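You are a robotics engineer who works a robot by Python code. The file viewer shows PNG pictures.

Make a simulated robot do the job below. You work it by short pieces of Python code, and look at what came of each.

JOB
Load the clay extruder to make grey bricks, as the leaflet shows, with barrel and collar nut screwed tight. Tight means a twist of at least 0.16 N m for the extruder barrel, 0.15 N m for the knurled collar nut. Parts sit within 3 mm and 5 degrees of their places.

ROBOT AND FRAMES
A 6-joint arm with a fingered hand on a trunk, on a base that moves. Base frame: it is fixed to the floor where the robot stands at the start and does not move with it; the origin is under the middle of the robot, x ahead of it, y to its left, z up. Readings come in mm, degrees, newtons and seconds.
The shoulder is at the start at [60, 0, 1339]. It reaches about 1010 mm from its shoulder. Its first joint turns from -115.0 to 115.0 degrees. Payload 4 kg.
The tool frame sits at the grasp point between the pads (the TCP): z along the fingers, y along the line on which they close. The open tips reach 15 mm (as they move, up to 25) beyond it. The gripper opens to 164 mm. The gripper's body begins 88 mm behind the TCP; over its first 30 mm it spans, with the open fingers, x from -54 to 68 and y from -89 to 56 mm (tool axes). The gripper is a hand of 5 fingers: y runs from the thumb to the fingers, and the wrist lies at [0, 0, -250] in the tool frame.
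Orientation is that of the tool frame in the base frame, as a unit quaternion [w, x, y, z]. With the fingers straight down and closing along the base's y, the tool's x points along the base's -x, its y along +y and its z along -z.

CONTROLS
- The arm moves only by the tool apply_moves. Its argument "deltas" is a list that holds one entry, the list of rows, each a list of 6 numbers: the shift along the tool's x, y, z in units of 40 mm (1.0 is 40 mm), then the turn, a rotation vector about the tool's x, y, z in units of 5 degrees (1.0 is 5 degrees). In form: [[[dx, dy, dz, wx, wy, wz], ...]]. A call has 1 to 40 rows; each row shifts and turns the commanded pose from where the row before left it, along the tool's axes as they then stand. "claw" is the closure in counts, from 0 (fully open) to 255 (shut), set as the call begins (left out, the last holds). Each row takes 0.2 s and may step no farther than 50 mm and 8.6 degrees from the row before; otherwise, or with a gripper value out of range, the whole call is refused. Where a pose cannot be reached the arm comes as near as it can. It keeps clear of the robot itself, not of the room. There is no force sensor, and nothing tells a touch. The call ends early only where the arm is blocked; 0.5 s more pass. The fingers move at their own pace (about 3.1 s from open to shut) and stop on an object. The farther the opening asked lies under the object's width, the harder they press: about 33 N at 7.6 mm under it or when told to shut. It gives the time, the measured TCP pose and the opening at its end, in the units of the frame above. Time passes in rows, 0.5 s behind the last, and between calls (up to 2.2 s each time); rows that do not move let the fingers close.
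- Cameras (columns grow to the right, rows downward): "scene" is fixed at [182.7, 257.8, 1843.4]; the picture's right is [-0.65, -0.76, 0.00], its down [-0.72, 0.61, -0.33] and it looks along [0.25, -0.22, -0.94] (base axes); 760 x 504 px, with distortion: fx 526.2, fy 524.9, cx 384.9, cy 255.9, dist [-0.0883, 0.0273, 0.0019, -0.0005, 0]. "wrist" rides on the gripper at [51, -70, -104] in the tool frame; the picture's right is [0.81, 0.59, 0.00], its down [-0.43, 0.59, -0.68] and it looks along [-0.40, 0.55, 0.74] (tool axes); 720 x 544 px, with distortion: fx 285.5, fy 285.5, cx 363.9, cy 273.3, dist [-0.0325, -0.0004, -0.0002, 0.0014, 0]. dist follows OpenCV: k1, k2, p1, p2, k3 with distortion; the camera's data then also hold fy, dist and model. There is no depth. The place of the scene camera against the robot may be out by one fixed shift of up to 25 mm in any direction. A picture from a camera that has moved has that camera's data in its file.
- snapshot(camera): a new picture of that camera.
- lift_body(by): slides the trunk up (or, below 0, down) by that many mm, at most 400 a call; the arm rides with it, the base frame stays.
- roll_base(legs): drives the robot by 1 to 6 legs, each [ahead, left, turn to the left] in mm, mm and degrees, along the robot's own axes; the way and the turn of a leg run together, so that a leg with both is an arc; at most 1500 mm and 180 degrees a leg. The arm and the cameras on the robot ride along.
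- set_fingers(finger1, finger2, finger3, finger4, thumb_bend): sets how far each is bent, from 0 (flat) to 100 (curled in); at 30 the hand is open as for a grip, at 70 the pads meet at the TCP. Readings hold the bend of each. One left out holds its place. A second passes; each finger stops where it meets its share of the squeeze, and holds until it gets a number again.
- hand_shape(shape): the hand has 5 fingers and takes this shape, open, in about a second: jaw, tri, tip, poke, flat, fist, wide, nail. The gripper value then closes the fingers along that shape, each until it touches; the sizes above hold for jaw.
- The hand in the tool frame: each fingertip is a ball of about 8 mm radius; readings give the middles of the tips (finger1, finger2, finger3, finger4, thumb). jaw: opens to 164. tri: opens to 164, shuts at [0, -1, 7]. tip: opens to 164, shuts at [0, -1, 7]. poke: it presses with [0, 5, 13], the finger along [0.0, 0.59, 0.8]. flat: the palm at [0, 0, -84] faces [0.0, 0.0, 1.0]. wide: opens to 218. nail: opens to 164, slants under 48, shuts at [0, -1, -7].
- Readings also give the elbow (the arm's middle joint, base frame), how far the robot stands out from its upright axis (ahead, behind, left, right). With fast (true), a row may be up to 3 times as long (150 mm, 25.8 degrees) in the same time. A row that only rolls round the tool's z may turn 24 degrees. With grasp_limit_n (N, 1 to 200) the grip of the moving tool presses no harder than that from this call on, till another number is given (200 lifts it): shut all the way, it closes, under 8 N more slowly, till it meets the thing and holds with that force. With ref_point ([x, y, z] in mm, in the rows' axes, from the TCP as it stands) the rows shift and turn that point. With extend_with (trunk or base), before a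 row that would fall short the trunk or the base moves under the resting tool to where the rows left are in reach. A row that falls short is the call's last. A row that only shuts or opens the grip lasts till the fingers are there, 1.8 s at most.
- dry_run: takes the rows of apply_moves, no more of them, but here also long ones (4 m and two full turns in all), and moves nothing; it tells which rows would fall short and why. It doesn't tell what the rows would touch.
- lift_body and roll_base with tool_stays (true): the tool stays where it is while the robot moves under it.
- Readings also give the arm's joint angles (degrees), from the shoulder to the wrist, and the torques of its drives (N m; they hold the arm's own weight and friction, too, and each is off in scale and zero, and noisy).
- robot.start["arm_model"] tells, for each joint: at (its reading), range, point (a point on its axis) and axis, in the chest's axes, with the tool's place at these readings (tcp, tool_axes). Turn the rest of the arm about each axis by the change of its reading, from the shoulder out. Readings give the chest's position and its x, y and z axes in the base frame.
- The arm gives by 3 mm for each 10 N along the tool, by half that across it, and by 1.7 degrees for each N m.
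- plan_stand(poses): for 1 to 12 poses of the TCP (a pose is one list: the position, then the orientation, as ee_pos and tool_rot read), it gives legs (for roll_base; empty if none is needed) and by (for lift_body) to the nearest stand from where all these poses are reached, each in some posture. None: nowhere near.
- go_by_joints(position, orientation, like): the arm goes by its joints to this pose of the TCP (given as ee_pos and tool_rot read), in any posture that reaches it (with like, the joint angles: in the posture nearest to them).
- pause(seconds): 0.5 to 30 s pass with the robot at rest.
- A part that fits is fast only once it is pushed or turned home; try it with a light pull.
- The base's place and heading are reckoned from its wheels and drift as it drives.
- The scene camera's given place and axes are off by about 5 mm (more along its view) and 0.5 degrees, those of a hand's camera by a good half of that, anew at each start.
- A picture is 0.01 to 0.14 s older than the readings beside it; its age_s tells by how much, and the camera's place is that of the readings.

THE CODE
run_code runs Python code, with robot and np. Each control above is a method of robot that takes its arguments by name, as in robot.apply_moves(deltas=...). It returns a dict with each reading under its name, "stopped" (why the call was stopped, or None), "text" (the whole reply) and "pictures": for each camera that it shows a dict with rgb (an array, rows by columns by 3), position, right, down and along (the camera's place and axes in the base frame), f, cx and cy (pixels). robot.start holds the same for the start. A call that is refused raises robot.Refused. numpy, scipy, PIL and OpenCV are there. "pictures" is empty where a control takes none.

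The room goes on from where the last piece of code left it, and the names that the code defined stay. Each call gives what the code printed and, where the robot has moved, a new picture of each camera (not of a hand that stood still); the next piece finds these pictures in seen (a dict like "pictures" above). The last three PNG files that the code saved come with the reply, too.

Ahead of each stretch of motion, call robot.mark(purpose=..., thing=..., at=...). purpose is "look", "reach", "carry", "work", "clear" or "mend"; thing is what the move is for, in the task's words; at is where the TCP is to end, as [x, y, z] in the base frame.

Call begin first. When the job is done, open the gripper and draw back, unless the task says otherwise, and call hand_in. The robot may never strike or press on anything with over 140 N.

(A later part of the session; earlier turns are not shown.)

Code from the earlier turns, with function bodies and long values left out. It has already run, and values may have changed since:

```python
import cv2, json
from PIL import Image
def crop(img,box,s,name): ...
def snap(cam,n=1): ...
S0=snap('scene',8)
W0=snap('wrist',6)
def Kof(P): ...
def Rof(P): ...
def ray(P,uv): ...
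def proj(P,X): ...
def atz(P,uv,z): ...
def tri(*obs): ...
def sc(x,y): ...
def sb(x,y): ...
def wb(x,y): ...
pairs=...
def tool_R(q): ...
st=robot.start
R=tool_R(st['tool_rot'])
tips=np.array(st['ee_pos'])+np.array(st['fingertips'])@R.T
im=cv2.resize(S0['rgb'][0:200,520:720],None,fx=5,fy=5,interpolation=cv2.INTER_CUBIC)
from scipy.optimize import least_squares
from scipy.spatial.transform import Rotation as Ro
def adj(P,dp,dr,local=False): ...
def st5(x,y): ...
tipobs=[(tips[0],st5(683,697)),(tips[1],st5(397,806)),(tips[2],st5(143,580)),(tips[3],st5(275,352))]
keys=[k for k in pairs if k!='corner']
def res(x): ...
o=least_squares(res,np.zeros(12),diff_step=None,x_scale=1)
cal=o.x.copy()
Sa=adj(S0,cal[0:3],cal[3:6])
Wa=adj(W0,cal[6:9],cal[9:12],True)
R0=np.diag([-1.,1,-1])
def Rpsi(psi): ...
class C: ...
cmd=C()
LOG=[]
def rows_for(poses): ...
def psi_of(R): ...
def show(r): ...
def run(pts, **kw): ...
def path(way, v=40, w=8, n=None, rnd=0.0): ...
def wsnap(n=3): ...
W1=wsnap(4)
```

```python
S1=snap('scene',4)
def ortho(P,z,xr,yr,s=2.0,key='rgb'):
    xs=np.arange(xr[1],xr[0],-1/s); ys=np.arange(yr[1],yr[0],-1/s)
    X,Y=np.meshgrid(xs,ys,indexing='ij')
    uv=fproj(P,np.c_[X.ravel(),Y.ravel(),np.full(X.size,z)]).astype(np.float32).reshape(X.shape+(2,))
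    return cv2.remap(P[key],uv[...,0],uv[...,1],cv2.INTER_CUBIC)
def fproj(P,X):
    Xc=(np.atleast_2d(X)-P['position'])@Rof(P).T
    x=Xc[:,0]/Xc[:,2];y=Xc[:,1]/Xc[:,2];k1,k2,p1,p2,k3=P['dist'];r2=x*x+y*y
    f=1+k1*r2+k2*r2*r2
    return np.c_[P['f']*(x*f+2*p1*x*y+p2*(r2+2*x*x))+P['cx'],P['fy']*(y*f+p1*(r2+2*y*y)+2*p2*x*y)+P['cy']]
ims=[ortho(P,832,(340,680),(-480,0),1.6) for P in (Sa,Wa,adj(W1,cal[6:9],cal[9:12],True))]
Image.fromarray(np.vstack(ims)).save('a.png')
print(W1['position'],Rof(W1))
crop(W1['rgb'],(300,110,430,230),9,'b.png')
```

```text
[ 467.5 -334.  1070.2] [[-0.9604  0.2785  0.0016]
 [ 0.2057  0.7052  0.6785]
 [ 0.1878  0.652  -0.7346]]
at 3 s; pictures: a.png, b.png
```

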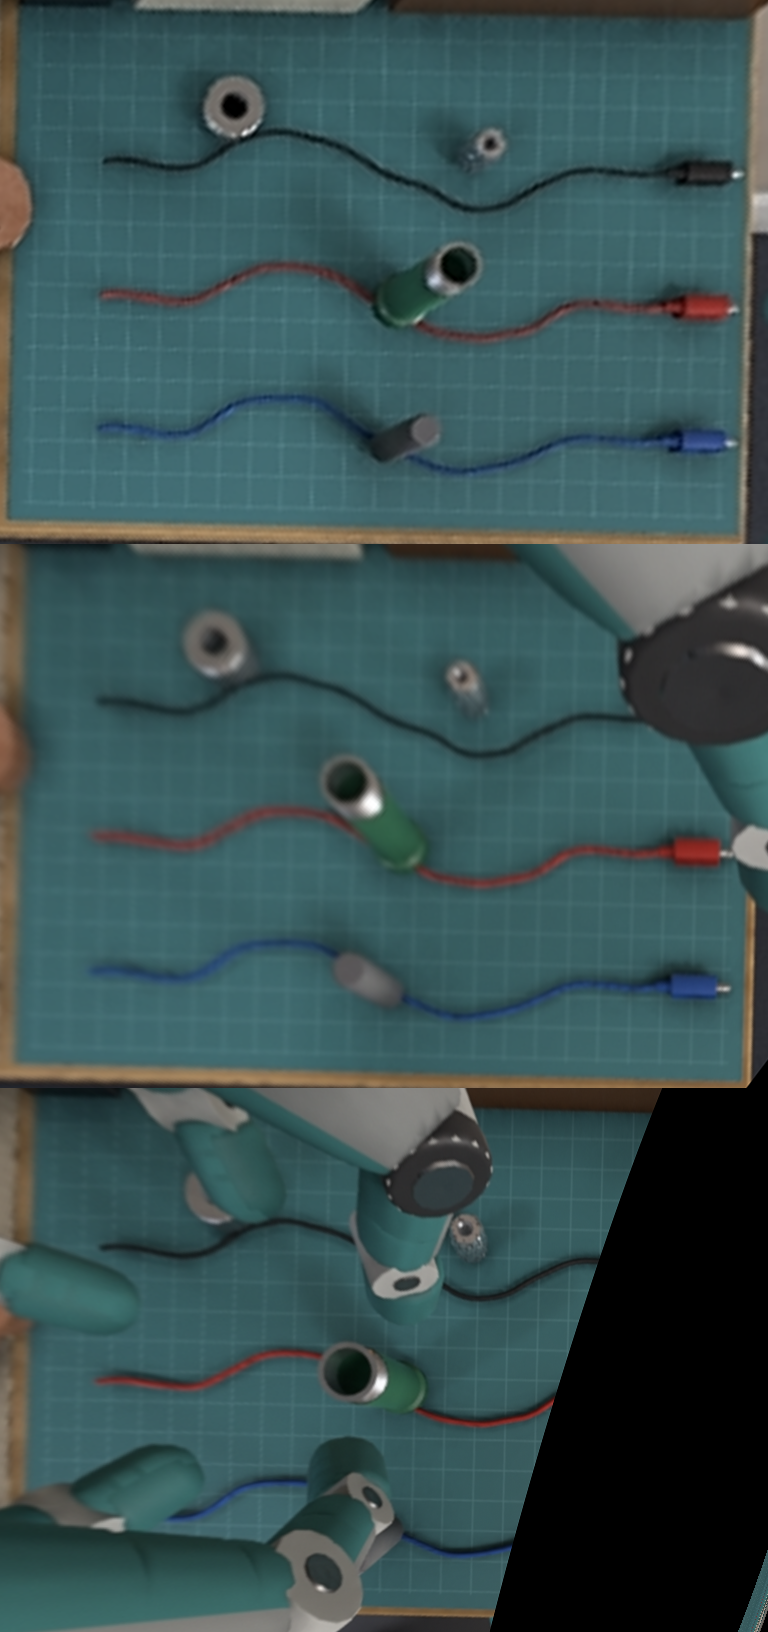

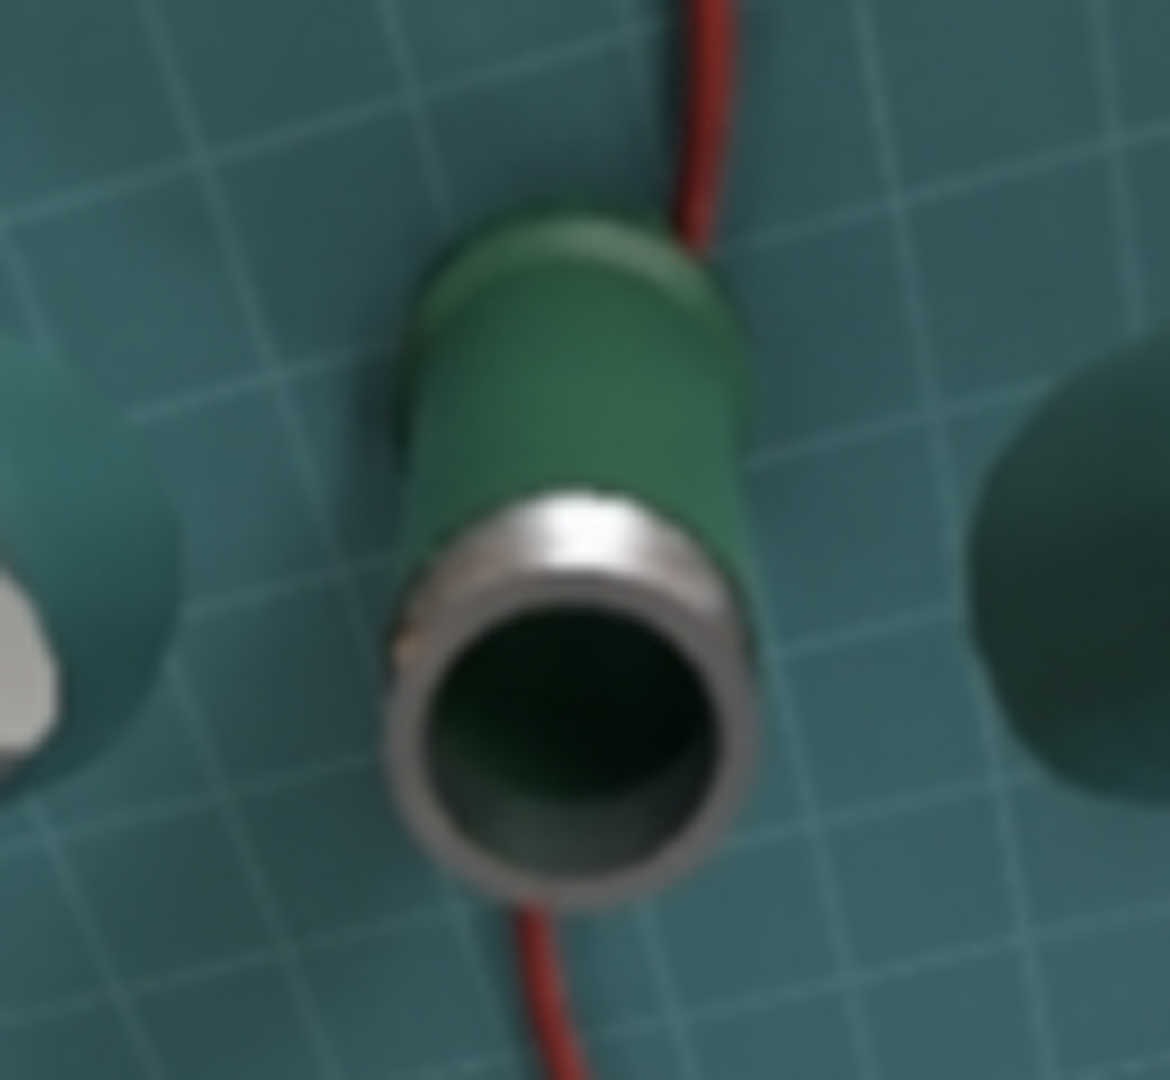

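```python
from scipy.ndimage import gaussian_filter1d, gaussian_filter, map_coordinates
def gray(P):
    if 'g' not in P: P['g']=P['f32'].mean(axis=2).astype(np.float32)
    return P['g']
def gridpts(P,g,rng,sign,srch=4,col=None,minq=0.6):
    x0,y0,z,th,sx,sy=g; c,s=np.cos(np.radians(th)),np.sin(np.radians(th))
    ex=np.array([c,s,0]);ey=np.array([-s,c,0]); G=np.log(gray(P)+3); out=[]
    t=np.arange(-9,9.01,0.25); A,B=np.meshgrid(t,t,indexing='ij')
    for i in rng[0]:
        for j in rng[1]:
            X=np.array([x0,y0,z])+ex*i*sx+ey*j*sy
            if (X-P['position'])@P['along']<0.55*np.linalg.norm(X-P['position']): continue
            uv=fproj(P,X+A.reshape(-1,1)*ex+B.reshape(-1,1)*ey)
            h,w=G.shape
            if uv.min()<2 or uv[:,0].max()>w-3 or uv[:,1].max()>h-3: continue
            pa=cv2.remap(G,uv[:,0].reshape(A.shape).astype(np.float32),uv[:,1].reshape(A.shape).astype(np.float32),cv2.INTER_CUBIC)*sign
            mmpp=18/min(np.linalg.norm(uv[0]-uv[72]),np.linalg.norm(uv[0]-uv[-73]))
            if mmpp>2.6: continue
            pa=pa-gaussian_filter(pa,10,mode='nearest')
            a=np.mean(pa,axis=1);b=np.mean(pa,axis=0)
            q=1-np.var(pa-a[:,None]-b[None,:])/np.var(pa)
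            if q<minq: continue
            off=[];pk=[]
            for pr in (a,b):
                d=-gaussian_filter1d(pr,max(2.5,mmpp*3),order=2,mode='nearest'); k=np.argmax(np.where(np.abs(t)<=srch,d,-9))
                if abs(t[k])>=srch-0.01 or d[k]<d.max()*0.99 or d[k]<1.2*(-d.min()): break
                off.append(t[k]+0.25*0.5*(d[k-1]-d[k+1])/(d[k-1]-2*d[k]+d[k+1])); pk.append(pr[k])
            if len(off)<2 or min(pk)<0.012 or max(pk)>4*min(pk): continue
            out.append((i,j,fproj(P,X+off[0]*ex+off[1]*ey)[0],off))
    return out
# find grid phase in the close view
W1a=adj(W1,cal[6:9],cal[9:12],True)
for nm,P in (('S',Sa),('W0',Wa),('W1',W1a)):
    gray(P); O=ortho(P,832,(420,580),(-400,-80),2,'g'); O=O-gaussian_filter(O,4); O=np.clip(O,-3,3)
    xs=np.arange(580,420,-.5); ys=np.arange(-80,-400,-.5); X,Y=np.meshgrid(xs,ys,indexing='ij')
    best=[]
    for ax in (0,1):
        bb=[]
        for th in np.arange(-3,3,0.2):
            c,s=np.cos(np.radians(th)),np.sin(np.radians(th))
            U=(X-500)*c+(Y+250)*s if ax==0 else -(X-500)*s+(Y+250)*c
            for sp in np.arange(19,22,0.1):
                z=np.sum(O*np.exp(2j*np.pi*U/sp*1)); bb.append((abs(z),th,sp,np.angle(z)/2/np.pi*sp))
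        best.append(np.round(max(bb),2))
    print(nm,best)
```

```text
S [array([ 1.88067e+04, -8.00000e-01,  1.97000e+01, -7.00000e-01]), array([ 2.011516e+04, -1.200000e+00,  1.960000e+01, -5.790000e+00])]
W0 [array([ 2.559967e+04, -1.000000e+00,  1.970000e+01, -1.970000e+00]), array([ 2.064254e+04, -1.200000e+00,  1.950000e+01, -9.430000e+00])]
W1 [array([1.483297e+04, 4.000000e-01, 1.900000e+01, 3.670000e+00]), array([ 9.58827e+03, -8.00000e-01,  1.98000e+01,  5.25000e+00])]
at 3 s; pictures: none, as the robot has not moved
```

```python
rng=(range(-8,10),range(-12,13))
gS=gridpts(Sa,(499.3,-255.8,832,-1,19.7,19.6),rng,1,minq=0.3)
gW0=gridpts(Wa,(498,-259.4,832,-1,19.7,19.5),rng,1,minq=0.4)
gW1=gridpts(W1a,(500,-264,832,-1,19.5,19.6),rng,1,srch=5,minq=0.5)
print(len(gS),len(gW0),len(gW1))
def drawg(P,g,name,s=2,box=None):
    im=cv2.resize(P['rgb'],None,fx=s,fy=s,interpolation=cv2.INTER_CUBIC)
    for i,j,uv,_ in g:
        c=(int((uv[0]+.5)*s),int((uv[1]+.5)*s)); cv2.circle(im,c,2,(255,255,0) if (i,j)!=(0,0) else (255,0,0),-1)
        if i%3==0 and j%3==0: cv2.putText(im,f'{i},{j}',c,0,0.4,(255,255,255),1)
    if box: im=im[box[1]*s:box[3]*s,box[0]*s:box[2]*s]
    Image.fromarray(im).save(name)
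drawg(Sa,gS,'a.png',4,(320,60,600,300));drawg(Wa,gW0,'b.png',3,(200,0,500,340));drawg(W1a,gW1,'c.png',2,(0,0,600,400))
```

```text
266 182 63
at 3 s; pictures: a.png, b.png, c.png
```

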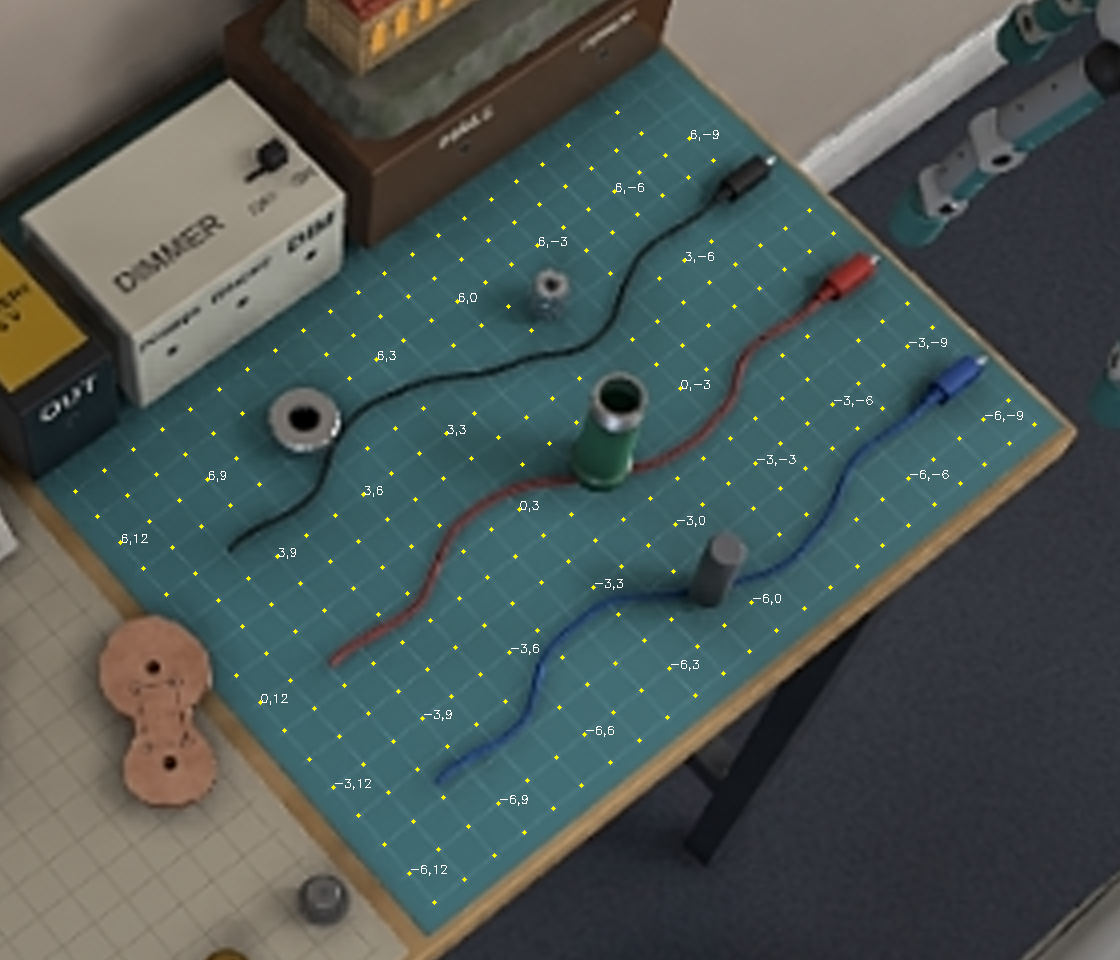

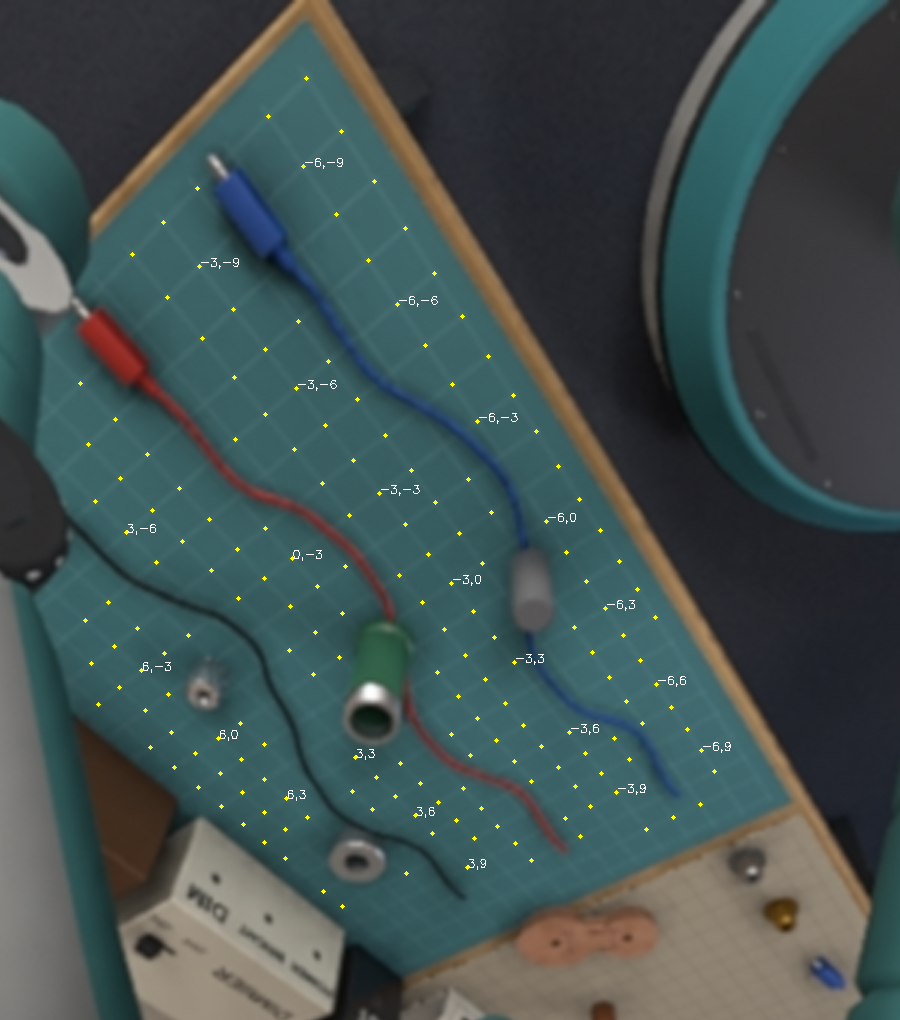

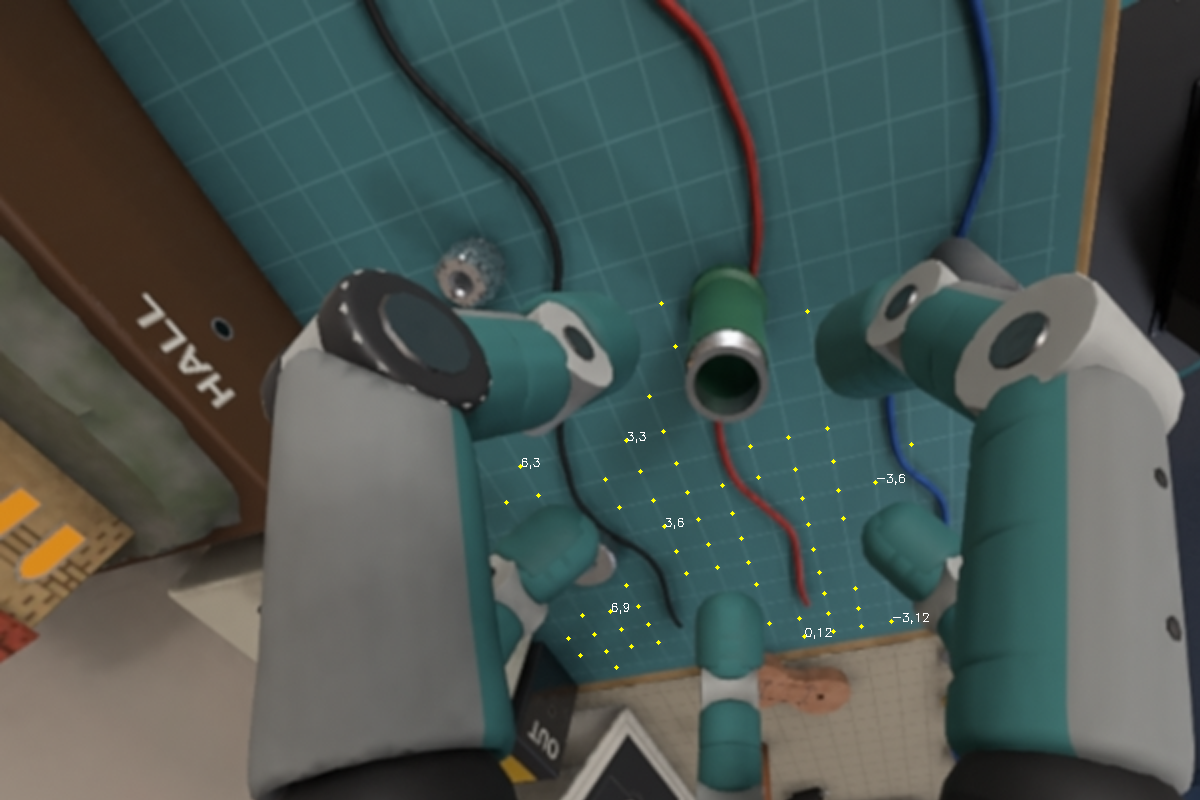

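```python
VIEWS={'W0':W0,'W1':W1}
GOBS={('S','A'):gS,('W0','A'):gW0,('W1','A'):gW1}
par={'S':cal[0:6].copy(),'M':cal[6:12].copy(),'A':np.array([499,-256,830,-1,19.8,19.8]),'W0':np.zeros(6),'W1':np.zeros(6)}
PTS={}  # name -> list of (view,uv)
def cam(v,pr=None):
    pr=pr or par
    if v=='S': return adj(S0,pr['S'][:3],pr['S'][3:])
    P=VIEWS[v]; e=pr.get(v,np.zeros(6))
    # pose error of the tool, about the TCP
    Q=adj(P,pr['M'][:3],pr['M'][3:],True)
    tcp=P['cmd'][0]; dR=Ro.from_rotvec(np.radians(e[3:])).as_matrix()
    Q['position']=tcp+dR@(Q['position']-tcp)+e[:3]
    Q['right'],Q['down'],Q['along']=(dR@Rof(Q).T).T
    return Q
W0['cmd']=(np.array(st['ee_pos']),Rpsi(0))
def gX(g,ij):
    c,s=np.cos(np.radians(g[3])),np.sin(np.radians(g[3])); ij=np.array(ij,float)
    return np.c_[g[0]+c*ij[:,0]*g[4]-s*ij[:,1]*g[5],g[1]+s*ij[:,0]*g[4]+c*ij[:,1]*g[5],np.full(len(ij),g[2])]
EXTRA=[]
def bundle(verbose=True):
    ks=list(par); sizes=[len(par[k]) for k in ks]
    def un(x):
        o={};a=0
        for k,n in zip(ks,sizes): o[k]=x[a:a+n];a+=n
        return o
    def rob(e): return e/np.sqrt(np.sqrt(1+(e/2)**2))
    def f(x):
        pr=un(x); cams={v:cam(v,pr) for v in ['S']+list(VIEWS)}
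        r=[pr['S'][:3]/15,pr['S'][3:]/0.4,pr['M'][:3]/2,pr['M'][3:]/0.25]
        for v in VIEWS:
            if v in pr: r+=[pr[v][:3]/0.6,pr[v][3:]/0.12]
        f.rms={}
        for (v,g),ob in GOBS.items():
            if len(ob)==0: continue
            e=fproj(cams[v],gX(pr[g],[o[:2] for o in ob]))-np.array([o[2] for o in ob]); f.rms[(v,g)]=(len(ob),round(float(np.median(np.abs(e))),2))
            r.append(rob(e.ravel()/0.3))
        if 'B' in pr: r.append([(pr['A'][2]-pr['B'][2])/0.3])
        for X,uv in tipobs: r.append((fproj(cams['S'],X)[0]-uv)/1.5)
        for fn in EXTRA: r.append(fn(pr,cams))
        return np.concatenate(r)
    o=least_squares(f,np.concatenate([par[k] for k in ks]),x_scale=1.0)
    par.update(un(o.x)); sd=un(np.sqrt(np.diag(np.linalg.pinv(o.jac.T@o.jac)))); f(o.x)
    if verbose:
        for k in ks: print(k,par[k].round(2),'+-',sd[k].round(2))
        print(f.rms,o.cost)
bundle()
for v in ('S','W0','W1'): GOBS[(v,'A')]=gridpts(cam(v),par['A'],rng,1,srch=3,minq=0.3 if v=='S' else 0.45)
bundle()
```

```text
S [ 12.23 -16.47  -2.11   0.05   0.29   0.32] +- [2.3  2.42 2.83 0.06 0.1  0.17]
M [-1.29  0.31  1.15 -0.13  0.08 -0.08] +- [1.3  1.74 1.15 0.09 0.14 0.15]
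A [ 501.36 -257.02  819.71   -1.25   19.99   19.99] +- [1.27 1.41 2.28 0.18 0.08 0.07]
W0 [-0.01  0.2  -0.26 -0.04  0.05 -0.04] +- [0.53 0.52 0.53 0.09 0.09 0.08]
W1 [ 0.21 -0.13  0.2   0.03 -0.01  0.02] +- [0.53 0.52 0.54 0.09 0.09 0.09]
{('S', 'A'): (266, 0.04), ('W0', 'A'): (182, 0.04), ('W1', 'A'): (63, 0.07)} 31.51695255059393
S [ 11.05 -17.31  -1.47   0.06   0.38   0.34] +- [2.18 2.35 2.77 0.06 0.09 0.17]
M [-1.39  0.18  1.32 -0.16  0.1  -0.04] +- [1.29 1.74 1.14 0.08 0.13 0.14]
A [ 501.79 -257.07  818.98   -1.21   20.02   20.  ] +- [1.24 1.4  2.2  0.18 0.07 0.07]
W0 [-0.09  0.25 -0.34 -0.03  0.03 -0.03] +- [0.53 0.51 0.52 0.09 0.09 0.08]
W1 [ 0.32 -0.15  0.26 -0.   -0.01  0.02] +- [0.53 0.52 0.54 0.08 0.09 0.08]
{('S', 'A'): (250, 0.04), ('W0', 'A'): (187, 0.04), ('W1', 'A'): (113, 0.05)} 33.75560830488602
at 3 s; pictures: none, as the robot has not moved
```

```python
EXTRA.append(lambda pr,c: np.concatenate([(pr[k][4:6]-20)/0.005 for k in ('A','B') if k in pr]))
bundle()
def circ(c,r,n=72,a0=0,a1=360):
    a=np.radians(np.linspace(a0,a1,n,endpoint=(a1-a0<360))); return np.c_[c[0]+r*np.cos(a),c[1]+r*np.sin(a),np.full(n,c[2])]
def edges(P,c,r,sign,w=2.0,a0=0,a1=360,n=48,ch=None,thr=2):
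    # sign +1: brighter outside; 0: either
    G=gray(P) if ch is None else ch(P['f32']).astype(np.float32)
    u=fproj(P,circ(c,r,n,a0,a1)); u2=fproj(P,circ(c,r+.1,n,a0,a1)); d=u2-u; d/=np.linalg.norm(d,axis=1)[:,None]
    t=np.arange(-w-1,w+1.01,0.1); out=[]
    for p,dd in zip(u,d):
        q=p+t[:,None]*dd; pr=map_coordinates(G,[q[:,1],q[:,0]],order=3,prefilter=False)
        g=gaussian_filter1d(pr,2,order=1,mode='nearest')*10; g=np.abs(g) if sign==0 else g*sign
        k=np.argmax(np.where(np.abs(t)<=w,g,-99))
        if abs(t[k])<w-0.05 and g[k]>thr: out.append(q[k])
    return np.array(out)
def cres(P,uv,c,r):
    un=cv2.undistortPoints(uv.reshape(-1,1,2),Kof(P),np.array(P['dist'],float))[:,0]
    d=np.c_[un,np.ones(len(un))]@Rof(P); X=P['position']+d*((c[2]-P['position'][2])/d[:,2])[:,None]
    return (np.linalg.norm(X[:,:2]-c[:2],axis=1)-r)*P['f']/np.linalg.norm(c-P['position'])
def fitc(Ps,c,r,sign,z=None,rfix=None,it=3,**kw):
    x=np.r_[c,r].astype(float)
    if z is not None: x[2]=z
    for i in range(it):
        E=[edges(P,x[:3],x[3],sign,**kw) for P in Ps]
        def f(y): return np.concatenate([cres(P,e,y[:3],y[3]) for P,e in zip(Ps,E) if len(e)]+[[0 if z is None else (y[2]-z)*30, 0 if rfix is None else (y[3]-rfix)*100]])
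        o=least_squares(f,x,loss='soft_l1',f_scale=0.3); x=o.x
    print('circle',x.round(2),'n',[len(e) for e in E],'med',np.median(np.abs(o.fun)).round(2)); return x
def over(P,curves,box,s,name=None,gain=1.0):
    x0,y0,x1,y1=[int(v) for v in box]; x0=max(x0,0);y0=max(y0,0)
    im=cv2.resize(np.clip(P['f32'][y0:y1,x0:x1]*gain,0,255).astype(np.uint8),None,fx=s,fy=s,interpolation=cv2.INTER_CUBIC)
    for k,cv in enumerate(curves):
        for u in fproj(P,cv): cv2.circle(im,(int(round((u[0]-x0+.5)*s-.5)),int(round((u[1]-y0+.5)*s-.5))),1,[(255,255,0),(255,0,255),(0,255,255),(255,80,0)][k%4],-1)
    if name: Image.fromarray(im).save(name)
    return im
def around(P,X,h): u=fproj(P,X)[0]; return (u[0]-h,u[1]-h,u[0]+h,u[1]+h)
cS,c0,c1=cam('S'),cam('W0'),cam('W1')
for k,(a,b) in pairs.items(): print(k,tri((cS,a),(c0,b))[0].round(1))
X=tri((cS,pairs['barrel top'][0]),(c0,pairs['barrel top'][1]))[0]
bi=fitc([cS,c0,c1],X,10.5,1)
over(c1,[circ(bi,bi[3]),circ(bi,13.5),circ([*bi[:2],819],16),circ([*bi[:2],bi[2]-10],13.5)],(320,115,410,225),10,'a.png')
over(c0,[circ(bi,bi[3]),circ(bi,13.5),circ([*bi[:2],819],16),circ([*bi[:2],bi[2]-10],13.5)],(300,195,350,260),14,'b.png')
```

```text
S [ 11.98 -16.41  -1.84   0.05   0.31   0.32] +- [2.11 1.64 1.75 0.06 0.08 0.17]
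M [-1.27  0.33  1.12 -0.15  0.1  -0.07] +- [1.18 1.66 1.14 0.08 0.13 0.14]
A [ 501.52 -257.    819.41   -1.24   20.     20.  ] +- [1.01 1.39 1.62 0.18 0.   0.  ]
W0 [ 0.01  0.2  -0.33 -0.02  0.05 -0.03] +- [0.49 0.5  0.44 0.09 0.09 0.08]
W1 [ 0.2  -0.14  0.28  0.   -0.02  0.01] +- [0.49 0.51 0.44 0.08 0.09 0.08]
{('S', 'A'): (250, 0.04), ('W0', 'A'): (187, 0.04), ('W1', 'A'): (113, 0.06)} 36.2137708420746
barrel top [ 494.3 -249.3  892.2]
clay top [ 400.8 -240.2  873.6]
nut top [ 613.9 -138.7  834.4]
small [ 585.9 -294.3  844.9]
red end [496.9 -57.7 827.2]
blue end [412.2 -56.4 826.8]
black end [582.1 -59.8 826. ]
hole1 [553.9  15.2 831.3]
hole2 [507.5  42.6 831.3]
brass top [404.2  90.5 836.4]
steel top [401.7  29.1 835.4]
corner [ 339.3 -470.7  816.9]
base c [543.5 277.6 827.9]
base c2 [444.7 278.4 826.7]
circle [ 494.38 -248.81  894.3    10.9 ] n [48, 48, 48] med 0.19
at 3 s; pictures: a.png, b.png
```

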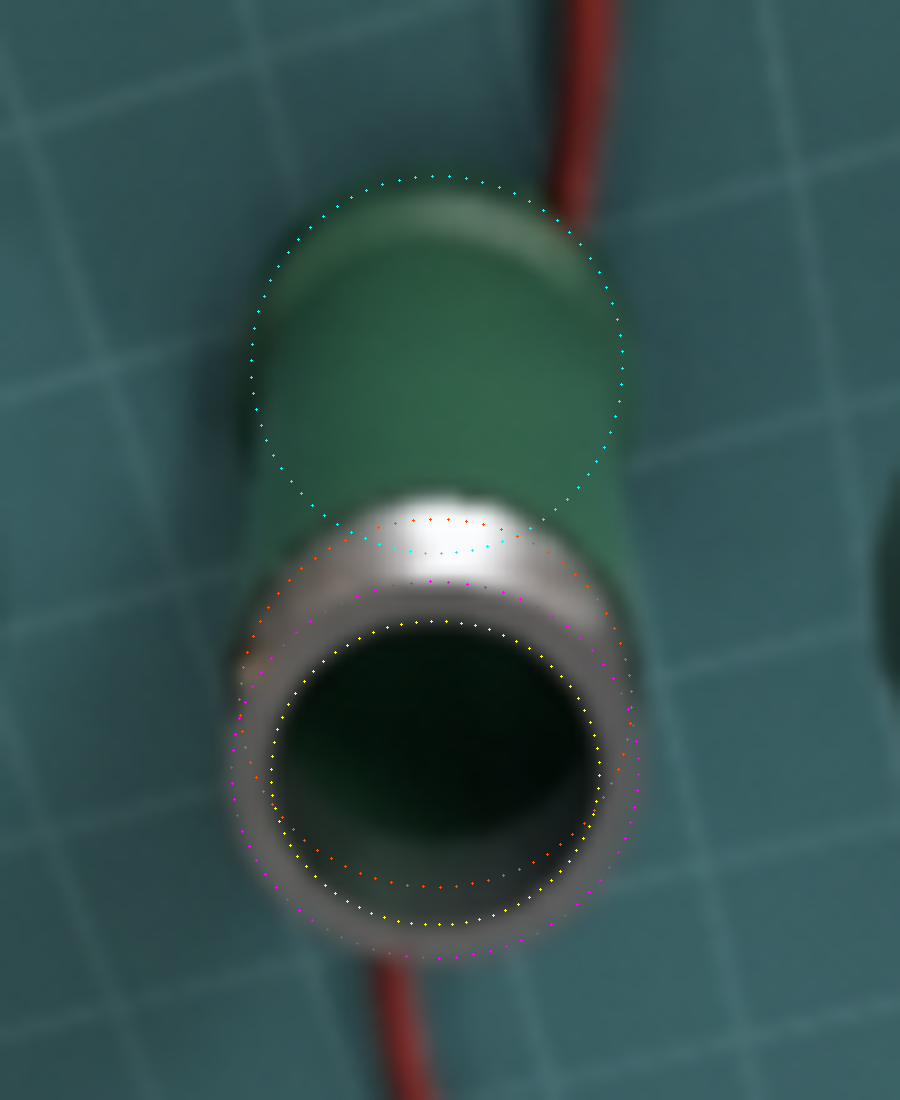

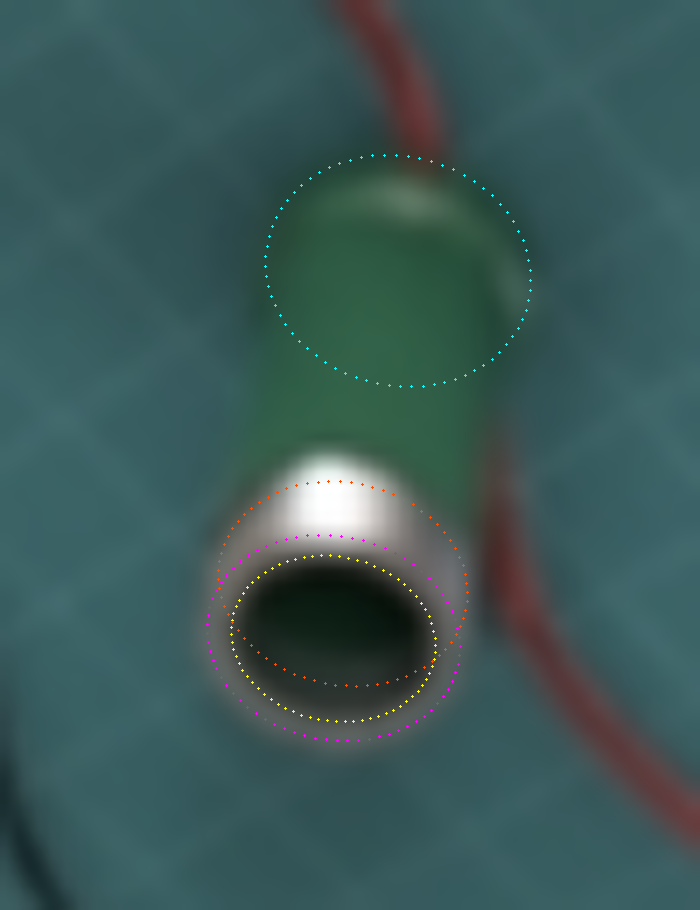

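```python
rngB=(range(-8,9),range(-12,13))
gray(cS)
O=ortho(cS,819.4,(380,620),(20,260),2,'g'); O=O-gaussian_filter(O,4); O=-np.clip(O,-3,3)
xs=np.arange(620,380,-.5); ys=np.arange(260,20,-.5); X,Y=np.meshgrid(xs,ys,indexing='ij')
for ax in (0,1):
    bb=[]
    for th in np.arange(-3,3,0.1):
        c,s=np.cos(np.radians(th)),np.sin(np.radians(th))
        U=(X-500)*c+(Y-200)*s if ax==0 else -(X-500)*s+(Y-200)*c
        for sp in np.arange(19,21,0.05):
            z=np.sum(O*np.exp(2j*np.pi*U/sp*1)); bb.append((abs(z),th,sp,np.angle(z)/2/np.pi*sp))
    print(np.round(max(bb),2))
def s12(x,y): return (200+(x+.5)/12-.5,300+(y+.5)/12-.5)
cs=[atz(cS,s12(*a),827.5) for a in ((708,100),(1072,580),(437,1068),(88,570))]
print(np.round(cs,1),np.mean(cs,axis=0))
cen=np.mean(cs,axis=0)
def zon(P,uv,xy):
    d=ray(P,uv); t=np.dot(np.array(xy)-P['position'][:2],d[:2])/np.dot(d[:2],d[:2]); return P['position']+t*d
print('brass',zon(cS,s12(426,472),cen[:2]),'green',zon(cS,s12(467,495),cen[:2]))
Image.fromarray(ortho(cS,819.4,(340,700),(-40,480),2.5)).save('a.png')
```

```text
[ 1.962678e+04 -7.000000e-01  1.965000e+01 -8.530000e+00]
[ 1.69469e+04 -9.00000e-01  1.97500e+01  2.25000e+00]
[[547.5 276.1 827.5]
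 [444.7 277.5 827.5]
 [447.5 401.9 827.5]
 [549.2 400.2 827.5]] [497.2135726  338.92080042 827.5       ]
brass [497.28984556 338.68358226 917.3325003 ] green [497.45717789 338.15862731 895.6729449 ]
at 3 s; pictures: a.png
```

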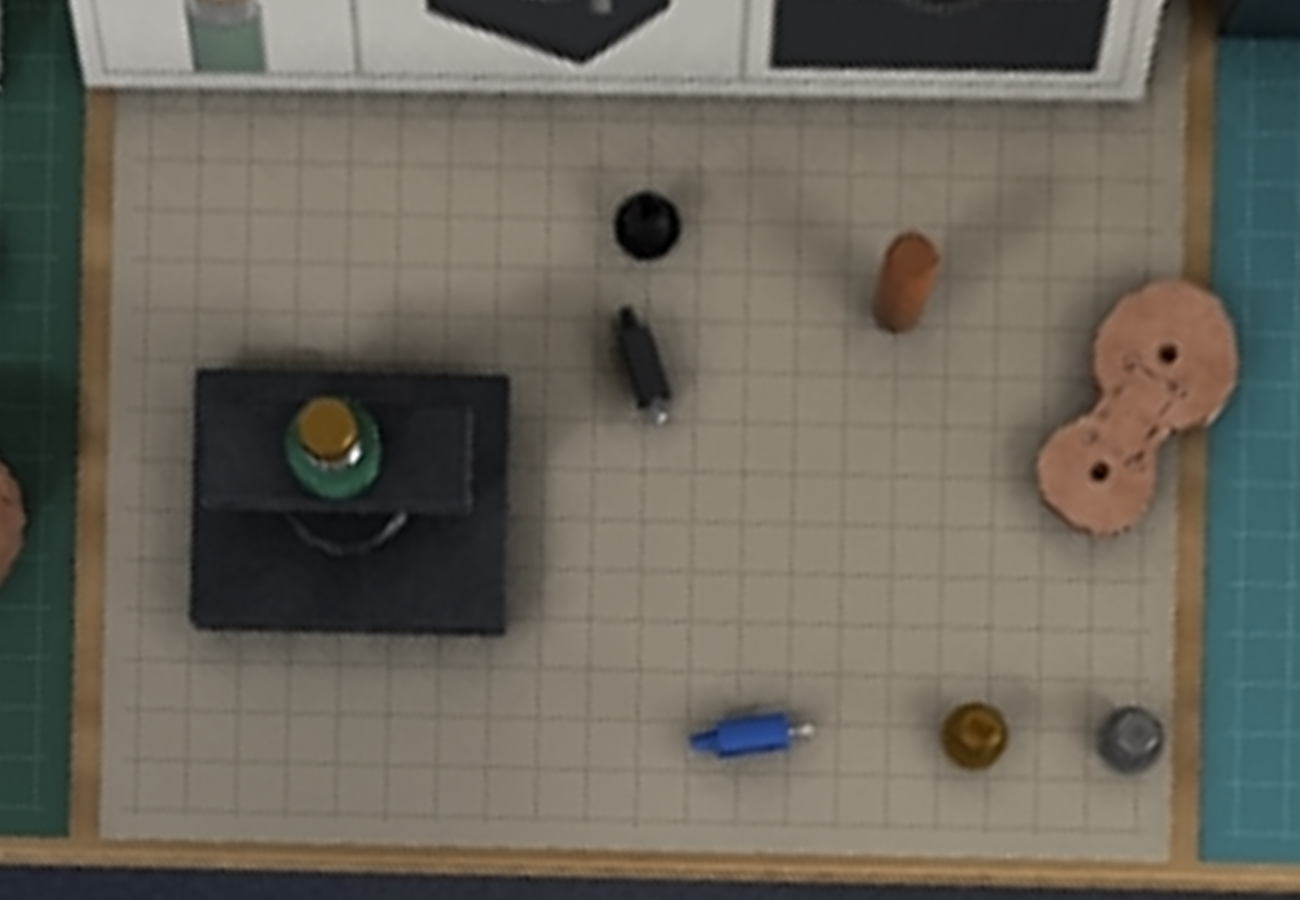

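```python
robot.mark(purpose='reach',thing='extruder barrel',at=[494.4,-249,878])
r=run(path([(494.4,-249.2,925,20),(494.4,-249.2,878,20)],v=25,rnd=1),claw=180)
W2=wsnap(4); VIEWS['W2']=W2; par['W2']=np.zeros(6)
GOBS[('W2','A')]=gridpts(cam('W2'),par['A'],rng,1,srch=3,minq=0.45)
bundle()
c2=cam('W2')
over(c2,[circ(bi,bi[3]),circ(bi,13.5),circ([*bi[:2],819.4],16.5)],(270,140,460,380),5,'a.png');
```

```text
t 4.5 pos [493.2, -248.5, 878.5] err [-1.2  0.7  0.5] psi 19.8 rot err [ 0.23  0.04 -0.19] gap 46.7 stopped None
  q [29.9, 57.8, 0.0, 101.5, 0.4, 20.7, -140.1] tau [-0.96, -23.78, -0.13, -4.4, -0.29, 0.02, 0.11]
  tips [[30.6, -10.5, 7.0], [18.9, 24.9, 7.2], [-19.2, 25.1, 6.6], [-30.3, -10.6, 6.5], [0.4, -32.6, 6.9]] bend [58.0, 58.0, 58.0, 58.0, 59.0]
S [ 11.39 -16.73  -1.71   0.06   0.34   0.35] +- [2.01 1.58 1.72 0.06 0.08 0.16]
M [-1.27  0.35  1.12 -0.15  0.06 -0.08] +- [1.12 1.64 1.12 0.07 0.12 0.13]
A [ 501.46 -256.82  819.44   -1.21   20.01   19.99] +- [0.98 1.33 1.59 0.17 0.   0.  ]
W0 [ 0.01  0.27 -0.34 -0.05  0.01 -0.01] +- [0.47 0.49 0.38 0.07 0.07 0.07]
W1 [ 0.22  0.01  0.31 -0.01 -0.05  0.03] +- [0.38 0.39 0.36 0.07 0.07 0.07]
W2 [-0.   -0.21 -0.02  0.03  0.08 -0.03] +- [0.38 0.39 0.35 0.07 0.07 0.07]
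{('S', 'A'): (250, 0.04), ('W0', 'A'): (187, 0.04), ('W1', 'A'): (113, 0.06), ('W2', 'A'): (81, 0.05)} 56.49845677699758
at 5 s; pictures: scene, wrist, a.png
```

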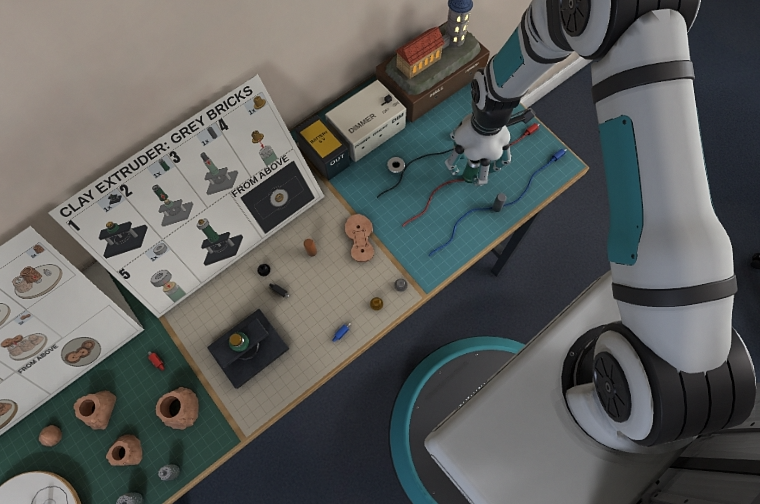

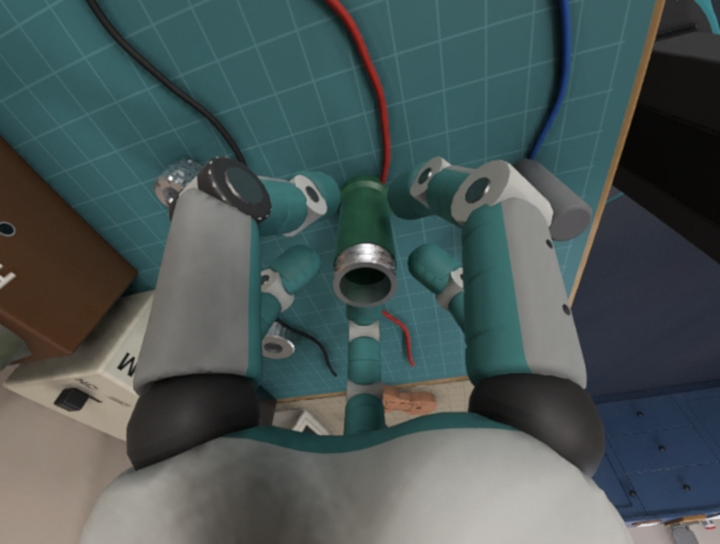

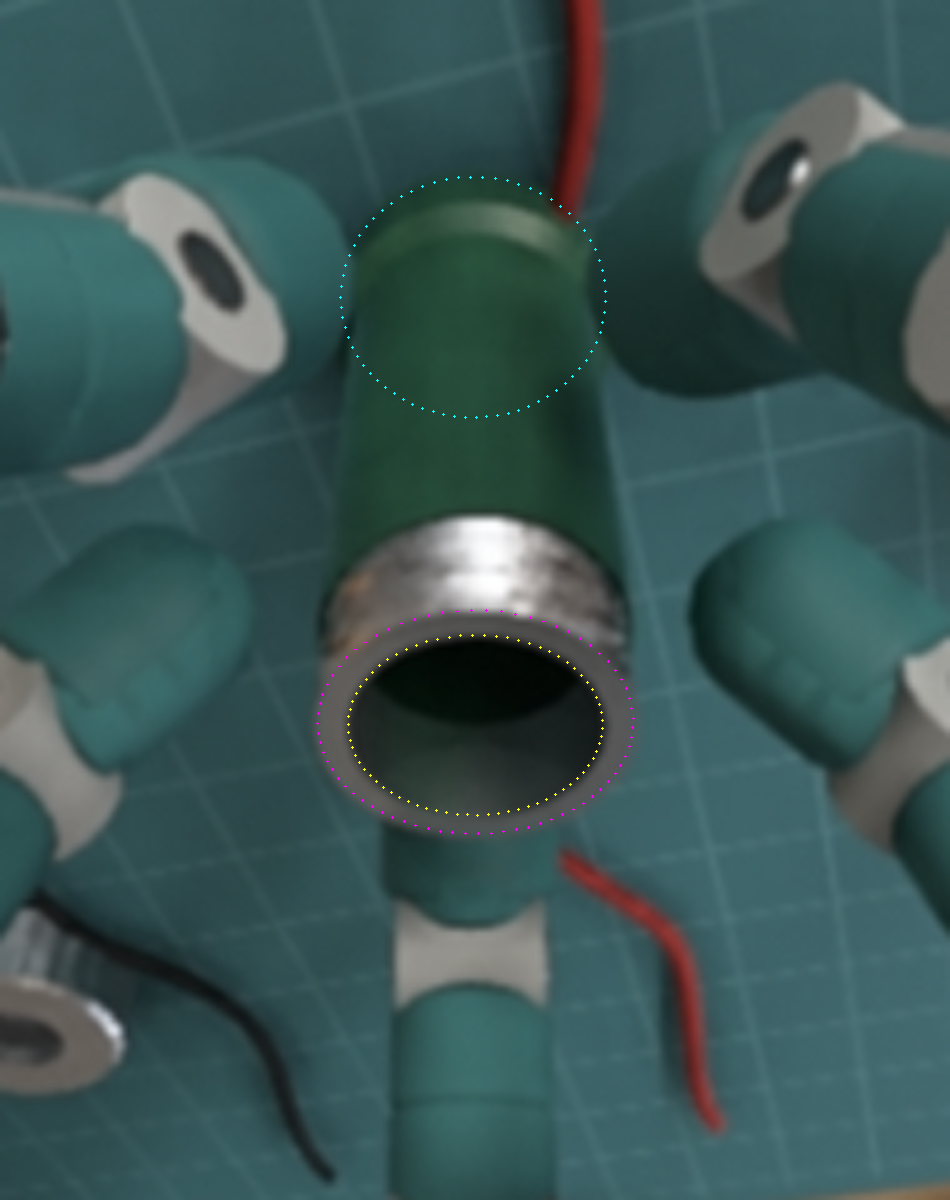

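```python
bi=fitc([cam('S'),cam('W0'),cam('W1'),cam('W2')],bi[:3],bi[3],1)
def hold(n=1,**kw): return run([(*cmd.p,cmd.psi)]*n,**kw)
r=hold(1,claw=255)
def addview(nm,n=4,grids=('A',),vb=False):
    P=wsnap(n); P['tool']=(np.array(LOG[-1]['ee_pos']),tool_R(LOG[-1]['tool_rot'])); VIEWS[nm]=P; par[nm]=np.zeros(6)
    for g in grids: GOBS[(nm,g)]=gridpts(cam(nm),par[g],rng if g=='A' else rngB,1 if g=='A' else -1,srch=3,minq=0.45)
    if vb: bundle()
    return cam(nm)
c3=addview('W3',vb=True)
b3=fitc([c3],bi[:3],bi[3],1,z=bi[2])
over(c3,[circ(b3,b3[3]),circ(b3,13.5),circ([*b3[:2],819.4],16.5)],(270,140,460,380),5,'a.png');
```

```text
circle [ 494.3  -248.71  894.56   10.97] n [48, 48, 48, 48] med 0.13
t 6.2 pos [493.1, -248.5, 878.5] err [-1.3  0.7  0.5] psi 19.8 rot err [ 0.11  0.02 -0.19] gap 23.3 stopped None
  q [29.9, 57.8, 0.0, 101.6, 0.4, 20.6, -140.1] tau [-0.34, -23.8, 0.22, -4.0, -0.21, 0.02, 0.14]
  tips [[17.5, -5.9, 6.0], [12.1, 15.2, 5.8], [-12.5, 16.1, 5.3], [-16.0, -5.2, 5.7], [0.1, -18.6, 6.2]] bend [65.0, 65.0, 65.0, 65.0, 64.0]
S [ 11.08 -16.97  -1.65   0.06   0.36   0.36] +- [1.96 1.56 1.71 0.06 0.08 0.16]
M [-1.26  0.37  1.15 -0.15  0.05 -0.09] +- [1.09 1.63 1.11 0.06 0.12 0.13]
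A [ 501.46 -256.75  819.44   -1.19   20.01   19.99] +- [0.97 1.3  1.58 0.17 0.   0.  ]
W0 [ 0.01  0.29 -0.35 -0.06 -0.01 -0.  ] +- [0.45 0.48 0.35 0.07 0.07 0.06]
W1 [ 0.26  0.06  0.32 -0.02 -0.07  0.04] +- [0.33 0.33 0.31 0.06 0.07 0.06]
W2 [ 0.03 -0.17 -0.01  0.02  0.06 -0.02] +- [0.32 0.33 0.31 0.06 0.06 0.06]
W3 [-0.06 -0.11 -0.01  0.02  0.06 -0.03] +- [0.32 0.33 0.31 0.06 0.06 0.06]
{('S', 'A'): (250, 0.04), ('W0', 'A'): (187, 0.04), ('W1', 'A'): (113, 0.05), ('W2', 'A'): (81, 0.05), ('W3', 'A'): (80, 0.04)} 63.32764325635413
circle [ 493.84 -247.71  894.56   11.21] n [48] med 0.1
at 6 s; pictures: scene, wrist, a.png
```

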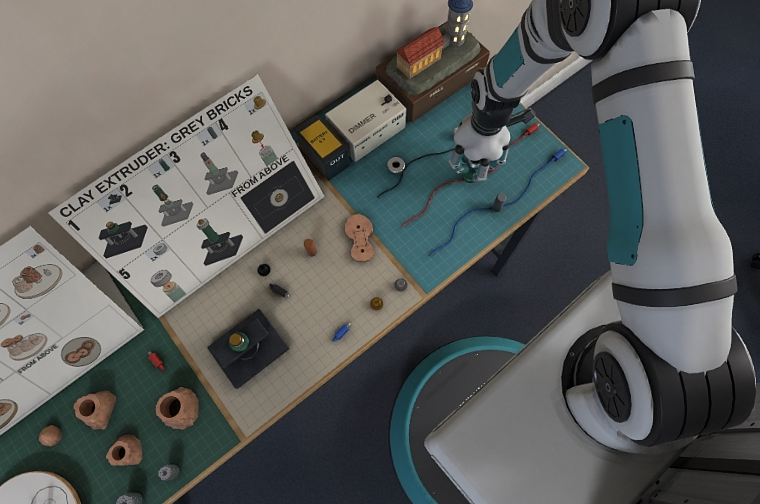

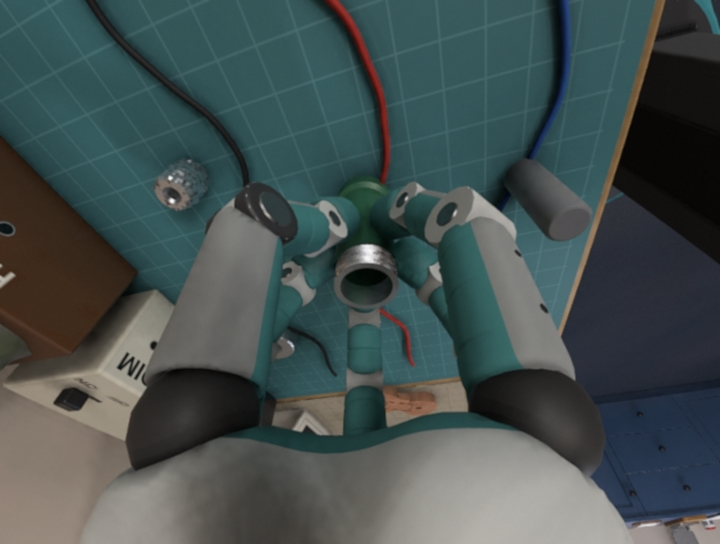

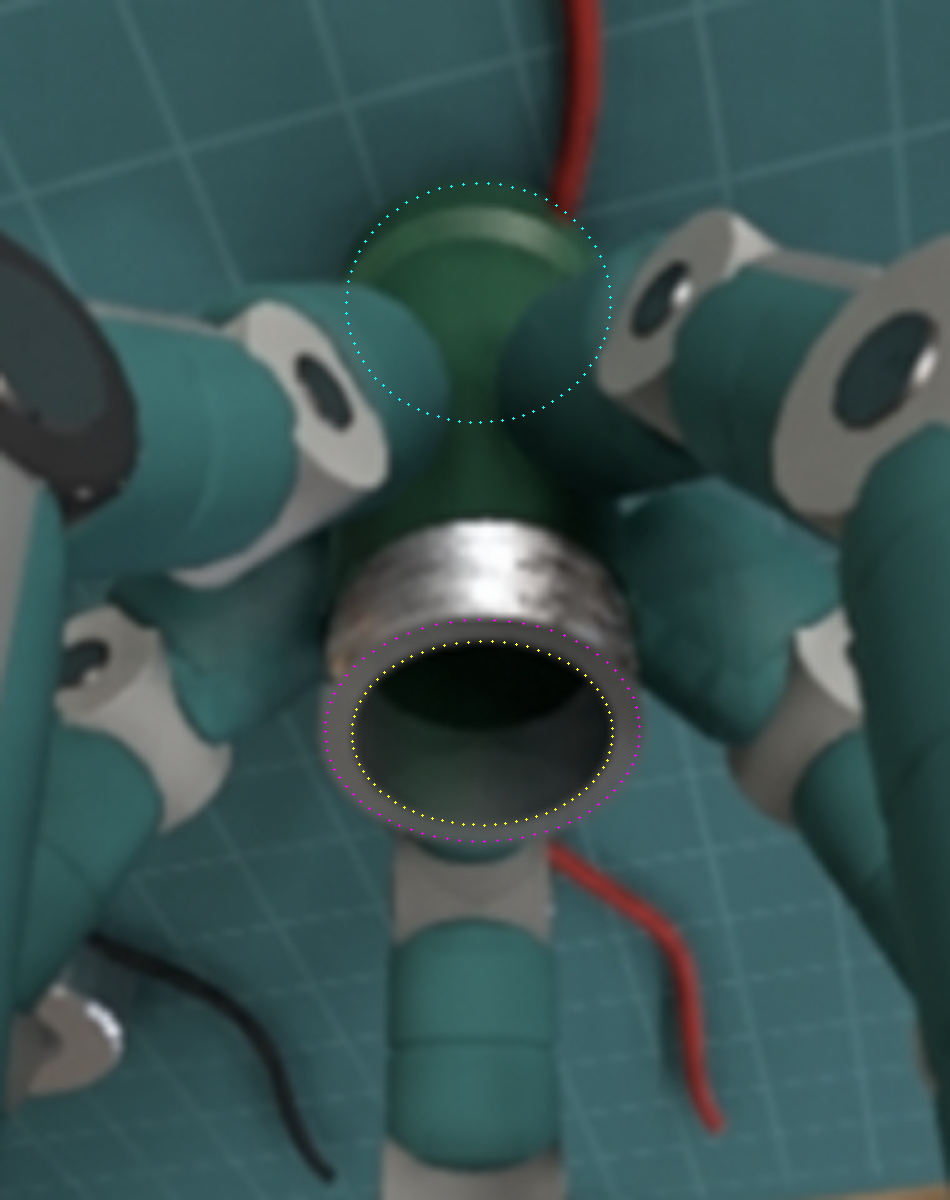

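```python
robot.mark(purpose='carry',thing='extruder barrel',at=[497,339,1040])
pts=path([(494.4,-249.2,990,20),(495,-130,1045,40),(497,339,1040,112)],v=42,rnd=1.2)
print(len(pts))
r=run(pts)
par['B']=np.array([491.5,202.3,819.4,-1.1,20.1,20.1])
P=wsnap(4); VIEWS['W4']=P; par['W4']=np.zeros(6); P['tool']=(np.array(r['ee_pos']),tool_R(r['tool_rot']))
c4=cam('W4')
Image.fromarray(np.vstack([ortho(q,819.4,(400,700),(150,480),2.5) for q in (cam('S'),c4)])).save('a.png')
over(c4,[circ([497.3,338.7,917.3],10)],(290,110,440,330),5,'b.png');
```

```text
19
t 10.5 pos [497.5, 341.0, 1040.0] err [0.5 2.  0. ] psi 112.0 rot err [-0.03  0.16  0.02] gap 23.6 stopped None
  q [-37.8, 41.4, 0.0, 98.8, 0.3, 39.8, -164.4] tau [-0.01, -23.41, 0.07, -6.41, -0.1, 0.02, 0.1]
  tips [[17.5, -5.9, 6.0], [12.1, 15.2, 5.8], [-10.6, 16.1, 5.1], [-16.9, -4.7, 6.0], [0.6, -18.2, 4.9]] bend [65.0, 65.0, 65.0, 65.0, 64.0]
at 11 s; pictures: scene, wrist, a.png, b.png
```

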